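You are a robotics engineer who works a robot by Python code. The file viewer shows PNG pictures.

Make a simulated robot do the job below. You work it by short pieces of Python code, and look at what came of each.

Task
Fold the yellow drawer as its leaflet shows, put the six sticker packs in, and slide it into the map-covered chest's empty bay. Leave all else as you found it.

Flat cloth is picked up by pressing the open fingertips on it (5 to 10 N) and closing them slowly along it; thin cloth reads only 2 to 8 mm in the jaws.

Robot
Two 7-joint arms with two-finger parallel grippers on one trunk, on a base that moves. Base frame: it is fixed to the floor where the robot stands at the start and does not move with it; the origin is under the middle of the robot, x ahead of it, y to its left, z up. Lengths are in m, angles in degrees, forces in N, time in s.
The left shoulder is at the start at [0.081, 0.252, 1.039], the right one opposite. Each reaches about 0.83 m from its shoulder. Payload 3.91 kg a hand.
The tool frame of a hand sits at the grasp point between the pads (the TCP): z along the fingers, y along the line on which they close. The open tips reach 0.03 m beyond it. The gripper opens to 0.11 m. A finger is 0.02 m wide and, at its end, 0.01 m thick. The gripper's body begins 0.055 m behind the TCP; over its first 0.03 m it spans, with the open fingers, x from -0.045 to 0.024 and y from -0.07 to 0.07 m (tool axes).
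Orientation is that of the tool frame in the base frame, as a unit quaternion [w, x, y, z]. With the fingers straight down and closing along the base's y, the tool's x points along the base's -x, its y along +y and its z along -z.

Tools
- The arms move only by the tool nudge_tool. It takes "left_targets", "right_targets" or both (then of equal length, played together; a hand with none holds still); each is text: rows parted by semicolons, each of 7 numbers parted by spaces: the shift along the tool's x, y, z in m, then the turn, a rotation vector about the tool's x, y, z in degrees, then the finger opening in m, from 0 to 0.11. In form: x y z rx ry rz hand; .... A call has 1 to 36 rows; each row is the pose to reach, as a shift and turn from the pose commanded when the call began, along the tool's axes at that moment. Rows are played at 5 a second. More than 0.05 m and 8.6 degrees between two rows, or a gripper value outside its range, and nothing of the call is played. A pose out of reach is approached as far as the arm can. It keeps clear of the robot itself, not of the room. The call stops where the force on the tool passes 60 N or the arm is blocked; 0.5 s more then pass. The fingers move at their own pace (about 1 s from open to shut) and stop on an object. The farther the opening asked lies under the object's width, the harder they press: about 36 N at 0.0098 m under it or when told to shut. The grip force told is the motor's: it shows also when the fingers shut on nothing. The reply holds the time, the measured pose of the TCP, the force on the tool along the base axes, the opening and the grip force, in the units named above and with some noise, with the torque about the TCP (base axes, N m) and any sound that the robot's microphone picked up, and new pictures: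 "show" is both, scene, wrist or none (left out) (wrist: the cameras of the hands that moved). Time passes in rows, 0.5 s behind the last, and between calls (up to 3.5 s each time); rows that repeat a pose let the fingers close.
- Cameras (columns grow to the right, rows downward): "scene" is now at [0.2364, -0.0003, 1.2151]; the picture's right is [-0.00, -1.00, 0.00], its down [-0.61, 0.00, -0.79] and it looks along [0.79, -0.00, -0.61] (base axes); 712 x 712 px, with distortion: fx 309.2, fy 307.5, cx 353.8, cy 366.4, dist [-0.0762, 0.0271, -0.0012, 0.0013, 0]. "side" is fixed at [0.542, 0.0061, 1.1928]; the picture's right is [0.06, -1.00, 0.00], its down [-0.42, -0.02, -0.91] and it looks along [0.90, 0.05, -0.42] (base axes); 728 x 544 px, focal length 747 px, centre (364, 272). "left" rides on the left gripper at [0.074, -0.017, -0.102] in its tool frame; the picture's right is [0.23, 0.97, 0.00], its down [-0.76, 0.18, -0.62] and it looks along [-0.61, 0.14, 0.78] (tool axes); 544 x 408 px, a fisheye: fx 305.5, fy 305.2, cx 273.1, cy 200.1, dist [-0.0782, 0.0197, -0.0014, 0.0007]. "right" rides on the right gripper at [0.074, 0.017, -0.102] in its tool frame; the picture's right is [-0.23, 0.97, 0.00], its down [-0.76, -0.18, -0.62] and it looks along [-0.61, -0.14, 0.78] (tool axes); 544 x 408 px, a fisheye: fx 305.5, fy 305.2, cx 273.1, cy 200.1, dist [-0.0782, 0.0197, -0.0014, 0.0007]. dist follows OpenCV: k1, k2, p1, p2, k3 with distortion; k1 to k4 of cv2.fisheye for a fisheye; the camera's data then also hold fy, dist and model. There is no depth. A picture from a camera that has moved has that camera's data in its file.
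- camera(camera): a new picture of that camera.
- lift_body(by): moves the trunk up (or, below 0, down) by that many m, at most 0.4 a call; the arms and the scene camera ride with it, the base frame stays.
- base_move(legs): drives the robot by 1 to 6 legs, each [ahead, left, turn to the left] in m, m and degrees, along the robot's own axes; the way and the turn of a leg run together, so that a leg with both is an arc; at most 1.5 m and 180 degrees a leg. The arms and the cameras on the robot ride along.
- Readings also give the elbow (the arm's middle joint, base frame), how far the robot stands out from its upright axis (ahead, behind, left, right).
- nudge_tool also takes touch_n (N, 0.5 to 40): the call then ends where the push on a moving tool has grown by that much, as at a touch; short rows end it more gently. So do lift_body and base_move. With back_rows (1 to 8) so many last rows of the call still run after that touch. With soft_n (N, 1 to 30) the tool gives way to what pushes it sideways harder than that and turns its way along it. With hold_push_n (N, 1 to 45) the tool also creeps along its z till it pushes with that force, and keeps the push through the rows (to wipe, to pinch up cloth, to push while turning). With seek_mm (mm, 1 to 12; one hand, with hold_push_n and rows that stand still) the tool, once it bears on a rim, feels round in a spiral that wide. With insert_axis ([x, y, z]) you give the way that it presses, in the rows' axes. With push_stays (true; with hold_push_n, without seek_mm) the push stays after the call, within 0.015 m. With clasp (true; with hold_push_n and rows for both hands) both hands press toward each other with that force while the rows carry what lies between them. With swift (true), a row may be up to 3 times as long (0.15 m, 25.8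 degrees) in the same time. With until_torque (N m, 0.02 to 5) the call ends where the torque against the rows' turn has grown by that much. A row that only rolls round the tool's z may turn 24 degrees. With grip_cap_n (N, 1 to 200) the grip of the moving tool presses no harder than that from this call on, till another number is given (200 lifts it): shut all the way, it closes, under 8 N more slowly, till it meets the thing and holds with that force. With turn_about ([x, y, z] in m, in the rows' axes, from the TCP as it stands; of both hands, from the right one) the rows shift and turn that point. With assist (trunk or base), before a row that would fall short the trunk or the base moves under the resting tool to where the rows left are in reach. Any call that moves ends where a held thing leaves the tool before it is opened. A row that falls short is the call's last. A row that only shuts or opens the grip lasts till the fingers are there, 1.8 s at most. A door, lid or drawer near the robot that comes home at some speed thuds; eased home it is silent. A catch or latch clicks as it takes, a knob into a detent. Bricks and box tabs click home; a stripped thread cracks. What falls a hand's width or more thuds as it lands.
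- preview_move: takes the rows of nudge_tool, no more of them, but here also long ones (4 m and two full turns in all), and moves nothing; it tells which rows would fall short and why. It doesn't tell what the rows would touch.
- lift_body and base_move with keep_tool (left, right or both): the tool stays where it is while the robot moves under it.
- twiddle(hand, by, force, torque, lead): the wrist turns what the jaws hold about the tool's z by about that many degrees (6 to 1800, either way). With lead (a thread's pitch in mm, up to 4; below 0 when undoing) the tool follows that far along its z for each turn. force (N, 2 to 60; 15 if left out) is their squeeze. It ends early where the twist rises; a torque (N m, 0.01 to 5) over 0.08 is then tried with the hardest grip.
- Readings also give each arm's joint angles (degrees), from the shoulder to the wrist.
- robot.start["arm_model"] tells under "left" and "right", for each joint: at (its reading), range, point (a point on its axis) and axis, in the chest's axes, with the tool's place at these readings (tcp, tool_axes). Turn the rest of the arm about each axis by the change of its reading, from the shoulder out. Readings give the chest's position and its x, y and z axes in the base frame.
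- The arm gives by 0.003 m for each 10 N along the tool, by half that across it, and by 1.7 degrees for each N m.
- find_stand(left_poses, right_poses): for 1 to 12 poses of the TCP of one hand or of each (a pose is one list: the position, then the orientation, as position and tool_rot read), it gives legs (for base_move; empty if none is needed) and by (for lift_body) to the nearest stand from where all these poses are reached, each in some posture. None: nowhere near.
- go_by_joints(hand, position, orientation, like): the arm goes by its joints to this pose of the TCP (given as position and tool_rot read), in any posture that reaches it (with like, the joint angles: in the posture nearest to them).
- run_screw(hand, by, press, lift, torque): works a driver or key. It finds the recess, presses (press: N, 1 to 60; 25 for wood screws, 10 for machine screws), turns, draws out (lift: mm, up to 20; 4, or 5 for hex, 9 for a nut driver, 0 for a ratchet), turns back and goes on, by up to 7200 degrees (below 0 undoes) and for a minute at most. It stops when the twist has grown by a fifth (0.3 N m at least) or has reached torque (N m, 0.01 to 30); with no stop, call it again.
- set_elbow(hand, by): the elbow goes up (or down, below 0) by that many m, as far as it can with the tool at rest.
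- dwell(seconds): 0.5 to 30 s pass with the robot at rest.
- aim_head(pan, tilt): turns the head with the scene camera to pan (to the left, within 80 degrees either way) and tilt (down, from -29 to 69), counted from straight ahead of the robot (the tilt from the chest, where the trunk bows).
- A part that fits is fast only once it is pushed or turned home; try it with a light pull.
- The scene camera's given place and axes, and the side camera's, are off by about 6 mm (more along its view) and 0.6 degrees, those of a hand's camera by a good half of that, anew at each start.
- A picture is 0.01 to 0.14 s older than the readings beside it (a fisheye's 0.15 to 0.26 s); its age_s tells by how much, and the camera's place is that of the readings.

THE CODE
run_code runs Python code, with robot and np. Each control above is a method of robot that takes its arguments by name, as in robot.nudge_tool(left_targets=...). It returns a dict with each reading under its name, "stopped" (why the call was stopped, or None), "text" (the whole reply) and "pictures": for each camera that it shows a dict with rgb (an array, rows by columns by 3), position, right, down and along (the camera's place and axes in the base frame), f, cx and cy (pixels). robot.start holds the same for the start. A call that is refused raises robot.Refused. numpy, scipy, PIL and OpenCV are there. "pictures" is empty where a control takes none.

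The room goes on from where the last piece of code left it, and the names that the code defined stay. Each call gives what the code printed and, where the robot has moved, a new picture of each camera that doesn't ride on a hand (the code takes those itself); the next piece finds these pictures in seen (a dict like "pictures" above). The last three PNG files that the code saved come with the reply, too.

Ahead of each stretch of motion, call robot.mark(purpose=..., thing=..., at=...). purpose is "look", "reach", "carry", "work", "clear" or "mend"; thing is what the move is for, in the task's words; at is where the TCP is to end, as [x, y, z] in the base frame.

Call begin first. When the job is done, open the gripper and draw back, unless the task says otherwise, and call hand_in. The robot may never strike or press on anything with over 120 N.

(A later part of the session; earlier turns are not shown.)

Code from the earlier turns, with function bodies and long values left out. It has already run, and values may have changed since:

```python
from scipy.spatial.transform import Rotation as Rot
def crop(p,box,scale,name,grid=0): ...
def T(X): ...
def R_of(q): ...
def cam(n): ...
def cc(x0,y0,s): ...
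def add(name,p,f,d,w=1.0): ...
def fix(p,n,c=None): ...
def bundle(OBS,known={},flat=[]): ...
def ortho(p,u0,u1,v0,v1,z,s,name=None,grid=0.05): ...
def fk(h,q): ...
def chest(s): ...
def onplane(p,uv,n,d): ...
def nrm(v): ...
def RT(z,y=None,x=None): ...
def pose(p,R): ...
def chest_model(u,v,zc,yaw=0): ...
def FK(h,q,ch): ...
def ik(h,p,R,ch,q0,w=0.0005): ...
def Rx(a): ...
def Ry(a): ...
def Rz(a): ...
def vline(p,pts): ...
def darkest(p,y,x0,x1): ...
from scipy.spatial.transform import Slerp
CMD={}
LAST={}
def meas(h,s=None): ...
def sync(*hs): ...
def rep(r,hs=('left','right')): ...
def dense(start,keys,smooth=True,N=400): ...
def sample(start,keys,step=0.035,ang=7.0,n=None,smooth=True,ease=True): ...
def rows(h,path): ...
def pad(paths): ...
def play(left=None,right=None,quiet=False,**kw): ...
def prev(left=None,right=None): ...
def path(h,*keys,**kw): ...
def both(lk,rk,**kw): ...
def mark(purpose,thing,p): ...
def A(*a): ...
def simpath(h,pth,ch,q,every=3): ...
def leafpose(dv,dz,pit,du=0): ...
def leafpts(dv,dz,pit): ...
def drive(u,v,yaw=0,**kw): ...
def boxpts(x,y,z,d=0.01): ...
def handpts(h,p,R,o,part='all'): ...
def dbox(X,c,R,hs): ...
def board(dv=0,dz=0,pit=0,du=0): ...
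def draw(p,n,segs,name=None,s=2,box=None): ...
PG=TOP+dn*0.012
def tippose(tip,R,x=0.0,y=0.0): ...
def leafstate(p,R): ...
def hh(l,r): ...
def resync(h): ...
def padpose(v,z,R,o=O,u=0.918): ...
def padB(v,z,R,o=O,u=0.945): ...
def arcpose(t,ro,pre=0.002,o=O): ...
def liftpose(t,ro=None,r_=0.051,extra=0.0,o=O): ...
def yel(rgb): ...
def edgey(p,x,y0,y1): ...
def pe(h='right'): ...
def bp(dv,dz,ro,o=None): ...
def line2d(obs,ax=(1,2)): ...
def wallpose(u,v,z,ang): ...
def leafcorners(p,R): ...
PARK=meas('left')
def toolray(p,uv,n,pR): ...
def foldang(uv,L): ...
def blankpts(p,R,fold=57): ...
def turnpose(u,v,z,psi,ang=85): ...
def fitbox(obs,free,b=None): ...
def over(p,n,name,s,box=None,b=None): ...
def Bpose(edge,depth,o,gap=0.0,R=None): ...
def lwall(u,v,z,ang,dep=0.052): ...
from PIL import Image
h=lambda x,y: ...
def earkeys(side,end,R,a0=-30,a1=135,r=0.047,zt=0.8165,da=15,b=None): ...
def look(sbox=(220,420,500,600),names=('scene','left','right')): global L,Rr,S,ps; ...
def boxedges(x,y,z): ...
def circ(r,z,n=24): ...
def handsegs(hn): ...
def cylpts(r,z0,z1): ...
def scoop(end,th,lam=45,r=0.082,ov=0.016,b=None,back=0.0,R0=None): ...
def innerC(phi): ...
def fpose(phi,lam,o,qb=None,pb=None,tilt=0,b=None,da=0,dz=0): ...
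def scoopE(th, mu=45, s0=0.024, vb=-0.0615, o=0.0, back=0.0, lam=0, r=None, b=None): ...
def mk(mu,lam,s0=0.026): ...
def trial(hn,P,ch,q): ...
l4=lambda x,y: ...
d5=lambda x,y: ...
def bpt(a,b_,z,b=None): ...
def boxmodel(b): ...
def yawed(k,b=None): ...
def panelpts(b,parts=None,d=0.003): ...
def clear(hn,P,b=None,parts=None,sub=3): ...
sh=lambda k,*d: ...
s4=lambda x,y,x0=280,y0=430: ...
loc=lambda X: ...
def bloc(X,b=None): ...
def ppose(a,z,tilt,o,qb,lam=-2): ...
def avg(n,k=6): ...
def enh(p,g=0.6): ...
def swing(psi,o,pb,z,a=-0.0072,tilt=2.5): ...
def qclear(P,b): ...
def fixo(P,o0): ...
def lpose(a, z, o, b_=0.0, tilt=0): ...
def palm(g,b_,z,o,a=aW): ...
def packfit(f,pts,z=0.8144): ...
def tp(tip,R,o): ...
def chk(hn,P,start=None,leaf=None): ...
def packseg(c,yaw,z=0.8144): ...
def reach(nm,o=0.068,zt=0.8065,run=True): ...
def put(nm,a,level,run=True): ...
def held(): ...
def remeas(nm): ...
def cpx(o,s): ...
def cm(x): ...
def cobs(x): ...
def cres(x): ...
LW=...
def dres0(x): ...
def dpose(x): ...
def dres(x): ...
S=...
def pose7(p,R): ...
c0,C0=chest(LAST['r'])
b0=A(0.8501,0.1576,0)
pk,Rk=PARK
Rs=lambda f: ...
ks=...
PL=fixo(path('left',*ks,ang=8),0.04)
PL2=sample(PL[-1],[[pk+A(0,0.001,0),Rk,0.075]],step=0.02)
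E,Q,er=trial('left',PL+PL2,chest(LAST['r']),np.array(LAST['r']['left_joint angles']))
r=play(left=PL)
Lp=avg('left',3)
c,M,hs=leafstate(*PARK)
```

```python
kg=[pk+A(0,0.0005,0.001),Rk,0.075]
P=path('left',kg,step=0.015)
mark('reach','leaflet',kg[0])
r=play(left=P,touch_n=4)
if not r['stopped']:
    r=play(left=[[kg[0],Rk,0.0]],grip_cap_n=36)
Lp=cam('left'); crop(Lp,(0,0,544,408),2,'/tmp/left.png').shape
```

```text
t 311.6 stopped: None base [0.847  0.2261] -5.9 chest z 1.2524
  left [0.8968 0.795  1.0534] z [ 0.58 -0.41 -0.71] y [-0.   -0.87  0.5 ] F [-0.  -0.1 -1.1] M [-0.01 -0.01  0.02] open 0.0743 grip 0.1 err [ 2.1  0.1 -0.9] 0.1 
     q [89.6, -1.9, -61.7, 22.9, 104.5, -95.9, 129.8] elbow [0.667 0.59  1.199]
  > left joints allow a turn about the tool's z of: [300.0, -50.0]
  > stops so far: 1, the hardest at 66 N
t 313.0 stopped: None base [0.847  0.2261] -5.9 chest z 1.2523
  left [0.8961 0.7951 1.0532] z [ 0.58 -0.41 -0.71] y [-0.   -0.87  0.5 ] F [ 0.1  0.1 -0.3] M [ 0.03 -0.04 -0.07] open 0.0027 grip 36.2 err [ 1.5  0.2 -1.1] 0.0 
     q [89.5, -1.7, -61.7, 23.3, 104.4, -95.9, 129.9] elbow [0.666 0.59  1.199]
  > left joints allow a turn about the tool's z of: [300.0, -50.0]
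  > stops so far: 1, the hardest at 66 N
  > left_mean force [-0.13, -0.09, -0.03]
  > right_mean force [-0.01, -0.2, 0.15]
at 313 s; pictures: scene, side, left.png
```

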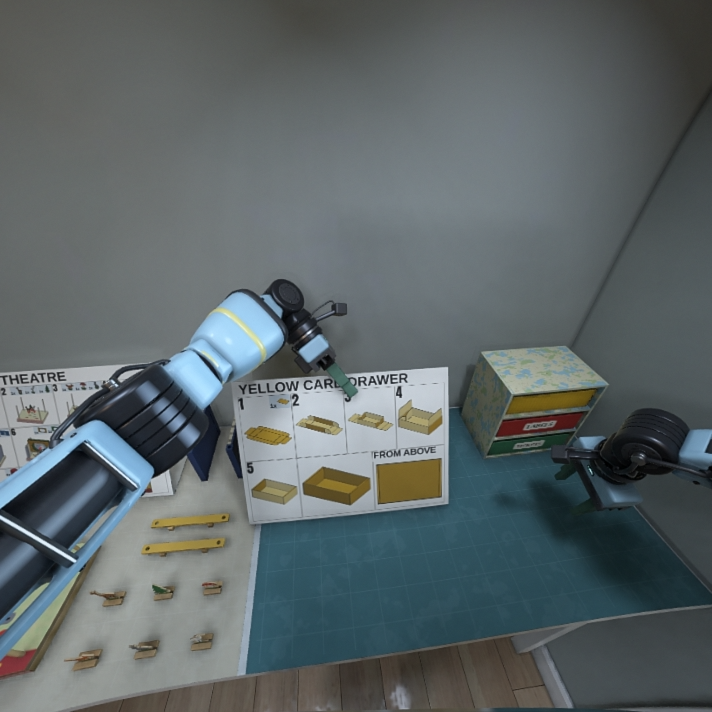

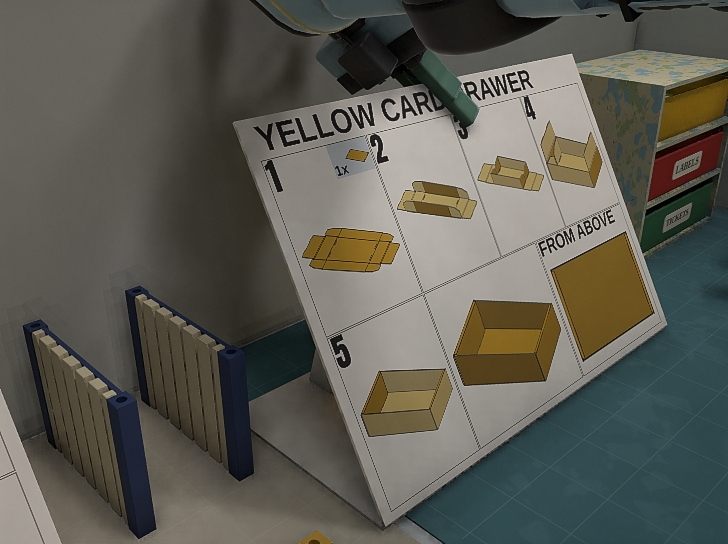

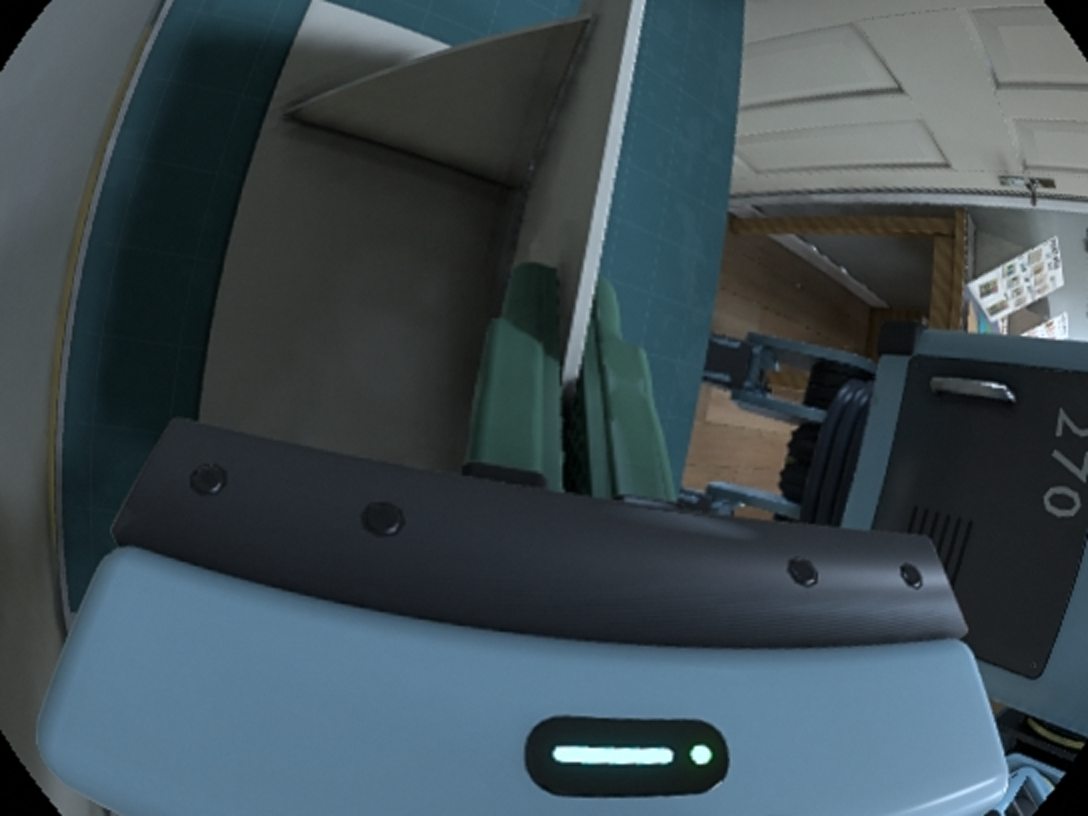

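```python
lp=lambda dv,dz,du,o=0.0:[*leafpose(dv,dz,0,du),o]
P=path('left',lp(0.158,0.009,-0.039),lp(0.12,0.014,-0.029),lp(0.03,0.014,-0.006),lp(0.0,0.008,0.0),step=0.022)
mark('carry','leaflet',PG)
r=play(left=P)
if not r['stopped']:
    r=play(left=path('left',lp(0,-0.004,0),step=0.003,ease=False),touch_n=2.5)
S=avg('scene',4)
c,M,hs=leafstate(*leafpose(0,0,0))
draw(S,'scene',[[c+M@A(i*0.21,0,j*0.152) for i,j in[(-1,-1),(1,-1),(1,1),(-1,1),(-1,-1)]]],'/tmp/s2.png',3,(200,360,560,680)).shape
```

```text
t 315.3 stopped: None base [0.847  0.2261] -5.9 chest z 1.2528
  left [0.9361 0.6339 1.0632] z [ 0.57 -0.41 -0.71] y [ 0.   -0.87  0.5 ] F [ 0.2 -0.4 -2.9] M [ 0.13 -0.03 -0.03] open 0.0027 grip 36.1 err [1.1 1.8 0.5] 0.2 
     q [77.2, 16.7, -65.9, 87.4, 103.1, -79.1, 169.4] elbow [0.557 0.574 1.132]
  > left joints allow a turn about the tool's z of: [340.0, 0.0]
  > stops so far: 1, the hardest at 66 N
t 316.9 stopped: stopped in row 5 (left hand): the force on the tool changed by as much as was asked; the commanded pose now lies on the row's line, as far along as the tool got base [0.847  0.2261] -5.9 chest z 1.2528
  left [0.9366 0.631  1.0541] z [ 0.57 -0.41 -0.71] y [ 0.   -0.87  0.5 ] F [-0.5 -0.2 -2.4] M [ 0.15 -0.07  0.02] open 0.0027 grip 35.9 err [ 1.6 -1.   3.4] 0.2 
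     q [76.3, 16.7, -66.2, 87.3, 102.8, -78.7, 168.9] elbow [0.559 0.575 1.13 ]
  > left joints allow a turn about the tool's z of: [340.0, 0.0]
  > stops so far: 1, the hardest at 66 N
  > stopped in row 5 (left hand): the force on the tool changed by as much as was asked; the commanded pose now lies on the row's line, as far along as the tool got
at 317 s; pictures: scene, side, s2.png
```

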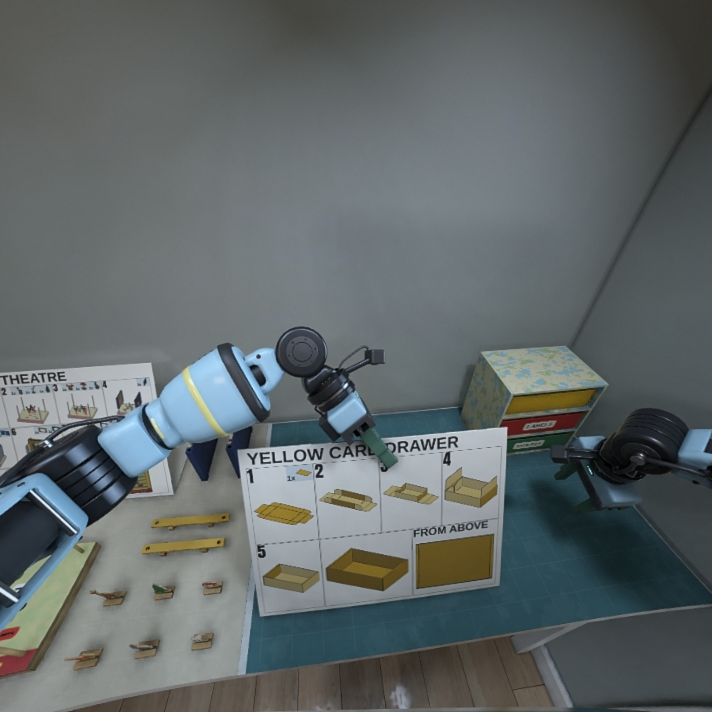

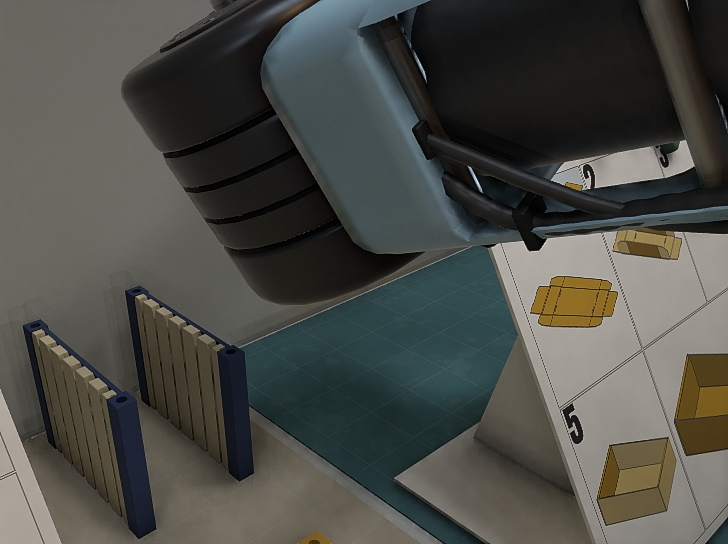

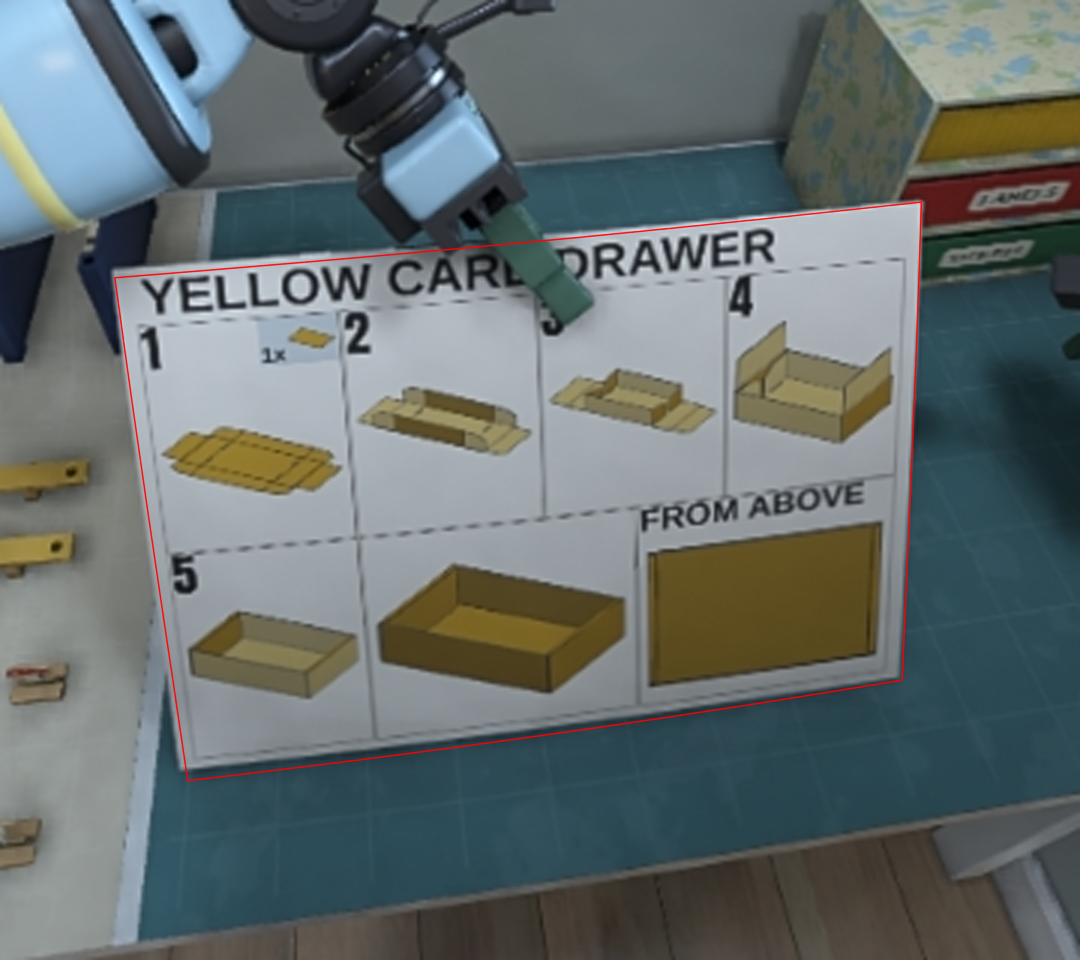

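```python
k0=CMD['left']; ka=[k0[0],k0[1],0.06]
P=[ka]+sample(ka,[[k0[0]+A(-0.018,0.012,0.04),k0[1],0.06],[k0[0]+A(-0.045,0.012,0.098),k0[1],0.06]],step=0.03)
LO=leafstate(*leafpose(0,0,0))
print([round(dbox(handpts('left',*k),*LO),3) for k in P], handpts('left',*P[-1])[:,2].min())
mark('clear','leaflet',P[-1][0])
r=play(left=P)
if not r['stopped'] and handpts('left',*meas('left'),0.06)[:,2].min()>1.085:
    mark('clear','leaflet',P[-1][0]+A(-0.017,-0.17,0))
    r=drive(0.83,0.056,-5.9)
S=avg('scene',8); SD=avg('side',4)
crop(enh(S),(430,320,620,460),6,'/tmp/s.png',10)
st=robot.start['pictures']; print(st.keys())
Image.fromarray(np.hstack([st['side']['rgb'],SD['rgb']])).save('/tmp/cmp.png')
```

```text
[0.01, 0.024, 0.019, 0.018, 0.038, 0.048] 1.1058307182327072
t 318.9 stopped: None base [0.847  0.2261] -5.9 chest z 1.2517
  left [0.8917 0.6444 1.1522] z [ 0.57 -0.41 -0.71] y [ 0.   -0.87  0.5 ] F [-0.3  0.2 -0.7] M [ 0.03 -0.02  0.01] open 0.0598 grip 0.1 err [0.1 1.4 0.1] 0.2 
     q [85.4, 22.1, -62.0, 89.9, 112.0, -85.3, 172.5] elbow [0.528 0.582 1.182]
  > left joints allow a turn about the tool's z of: [340.0, 0.0]
  > stops so far: 1, the hardest at 66 N
t 321.0 stopped: None base [0.8343 0.0532] -5.4 chest z 1.2538
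  left [0.8765 0.4784 1.1512] z [ 0.58 -0.41 -0.71] y [ 0.   -0.87  0.5 ] F [-0.2  1.   0.8] M [0.   0.   0.01] open 0.0598 grip 0.1 err [0. 0. 0.] 0.0 
     q [85.3, 22.1, -61.9, 89.8, 112.0, -85.3, 172.4] elbow [0.514 0.416 1.182]
  right [1.2909 0.4247 0.9205] z [ 0.02  0.18 -0.98] y [0.09 0.98 0.18] F [0.7 0.3 0.3] M [-0.01  0.    0.01] open 0.0562 grip 0.0 err [0. 0. 0.] 0.0 
     q [92.3, 74.4, -105.8, 108.6, -107.3, 60.5, -50.9] elbow [1.408 0.13  1.225]
  > stops so far: 1, the hardest at 66 N
dict_keys(['scene', 'right', 'left', 'side'])
at 321 s; pictures: scene, side, s.png, cmp.png
```

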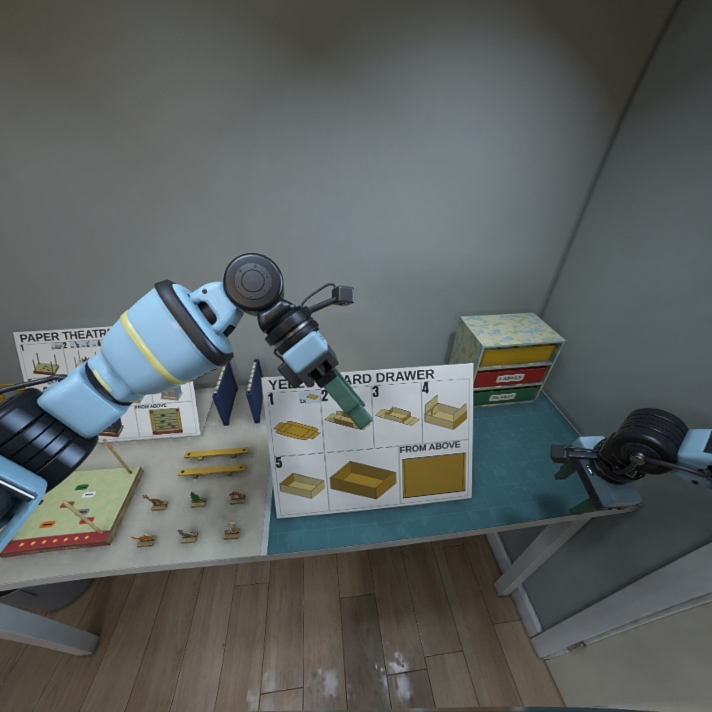

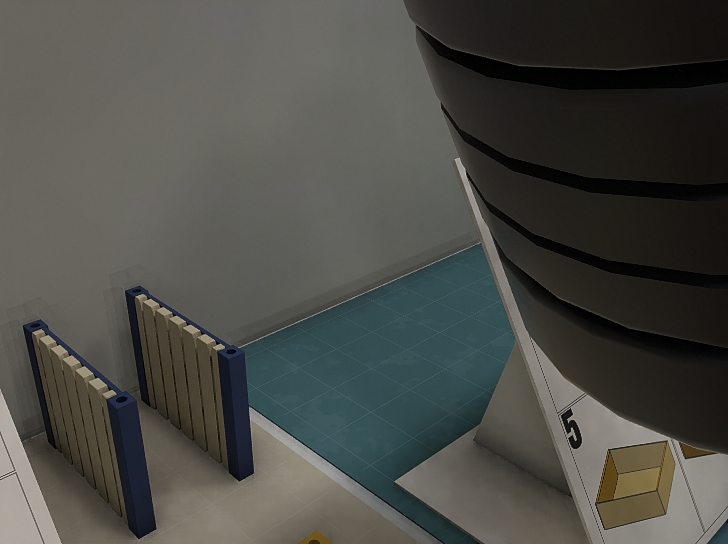

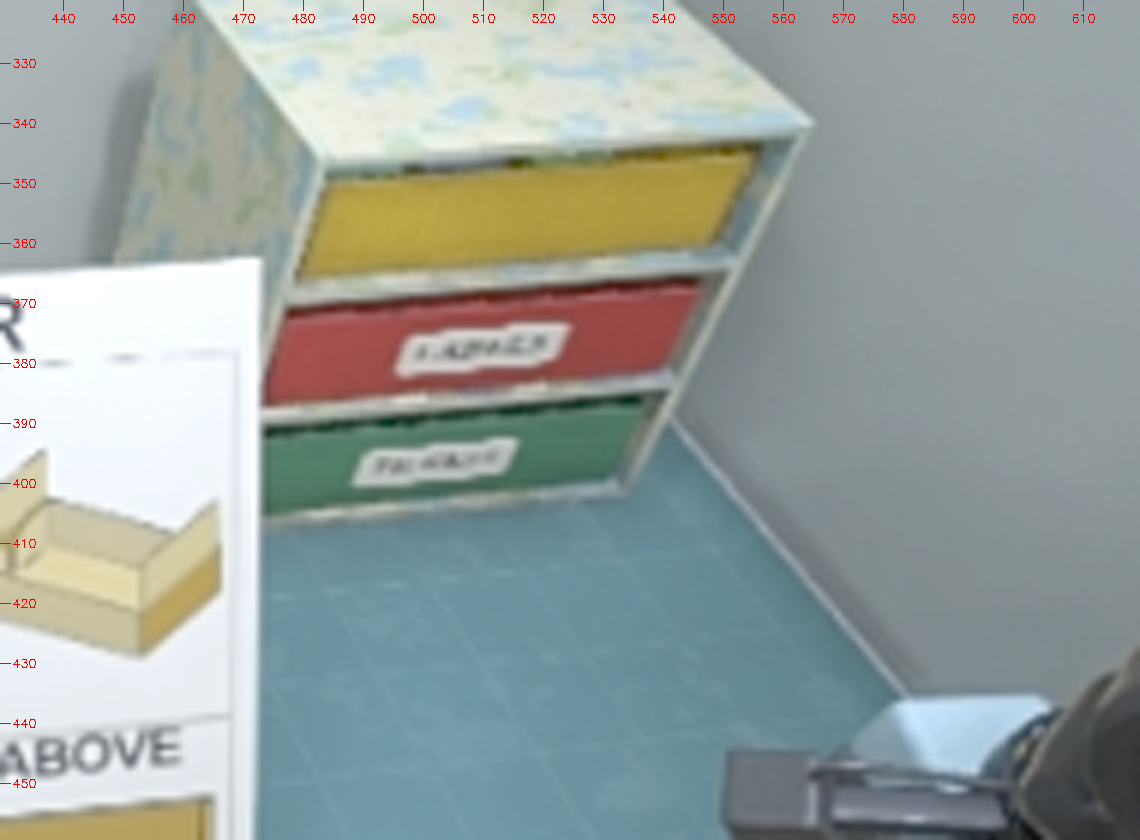

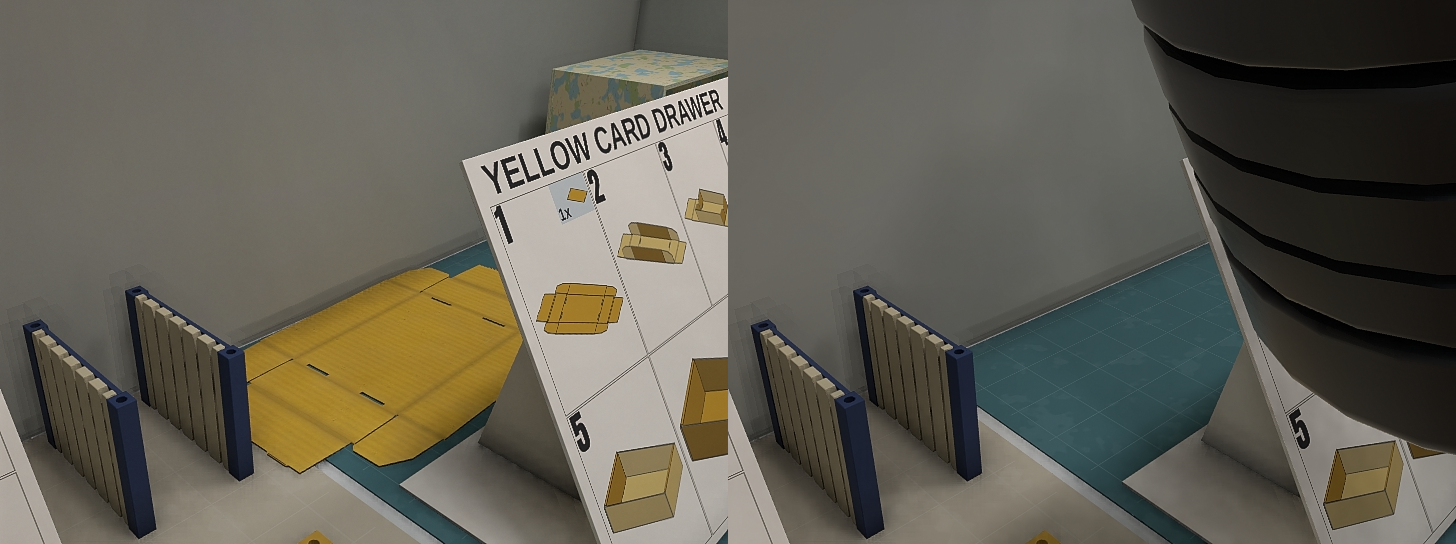

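Request:
hand_in()

```text
Handed in.
```

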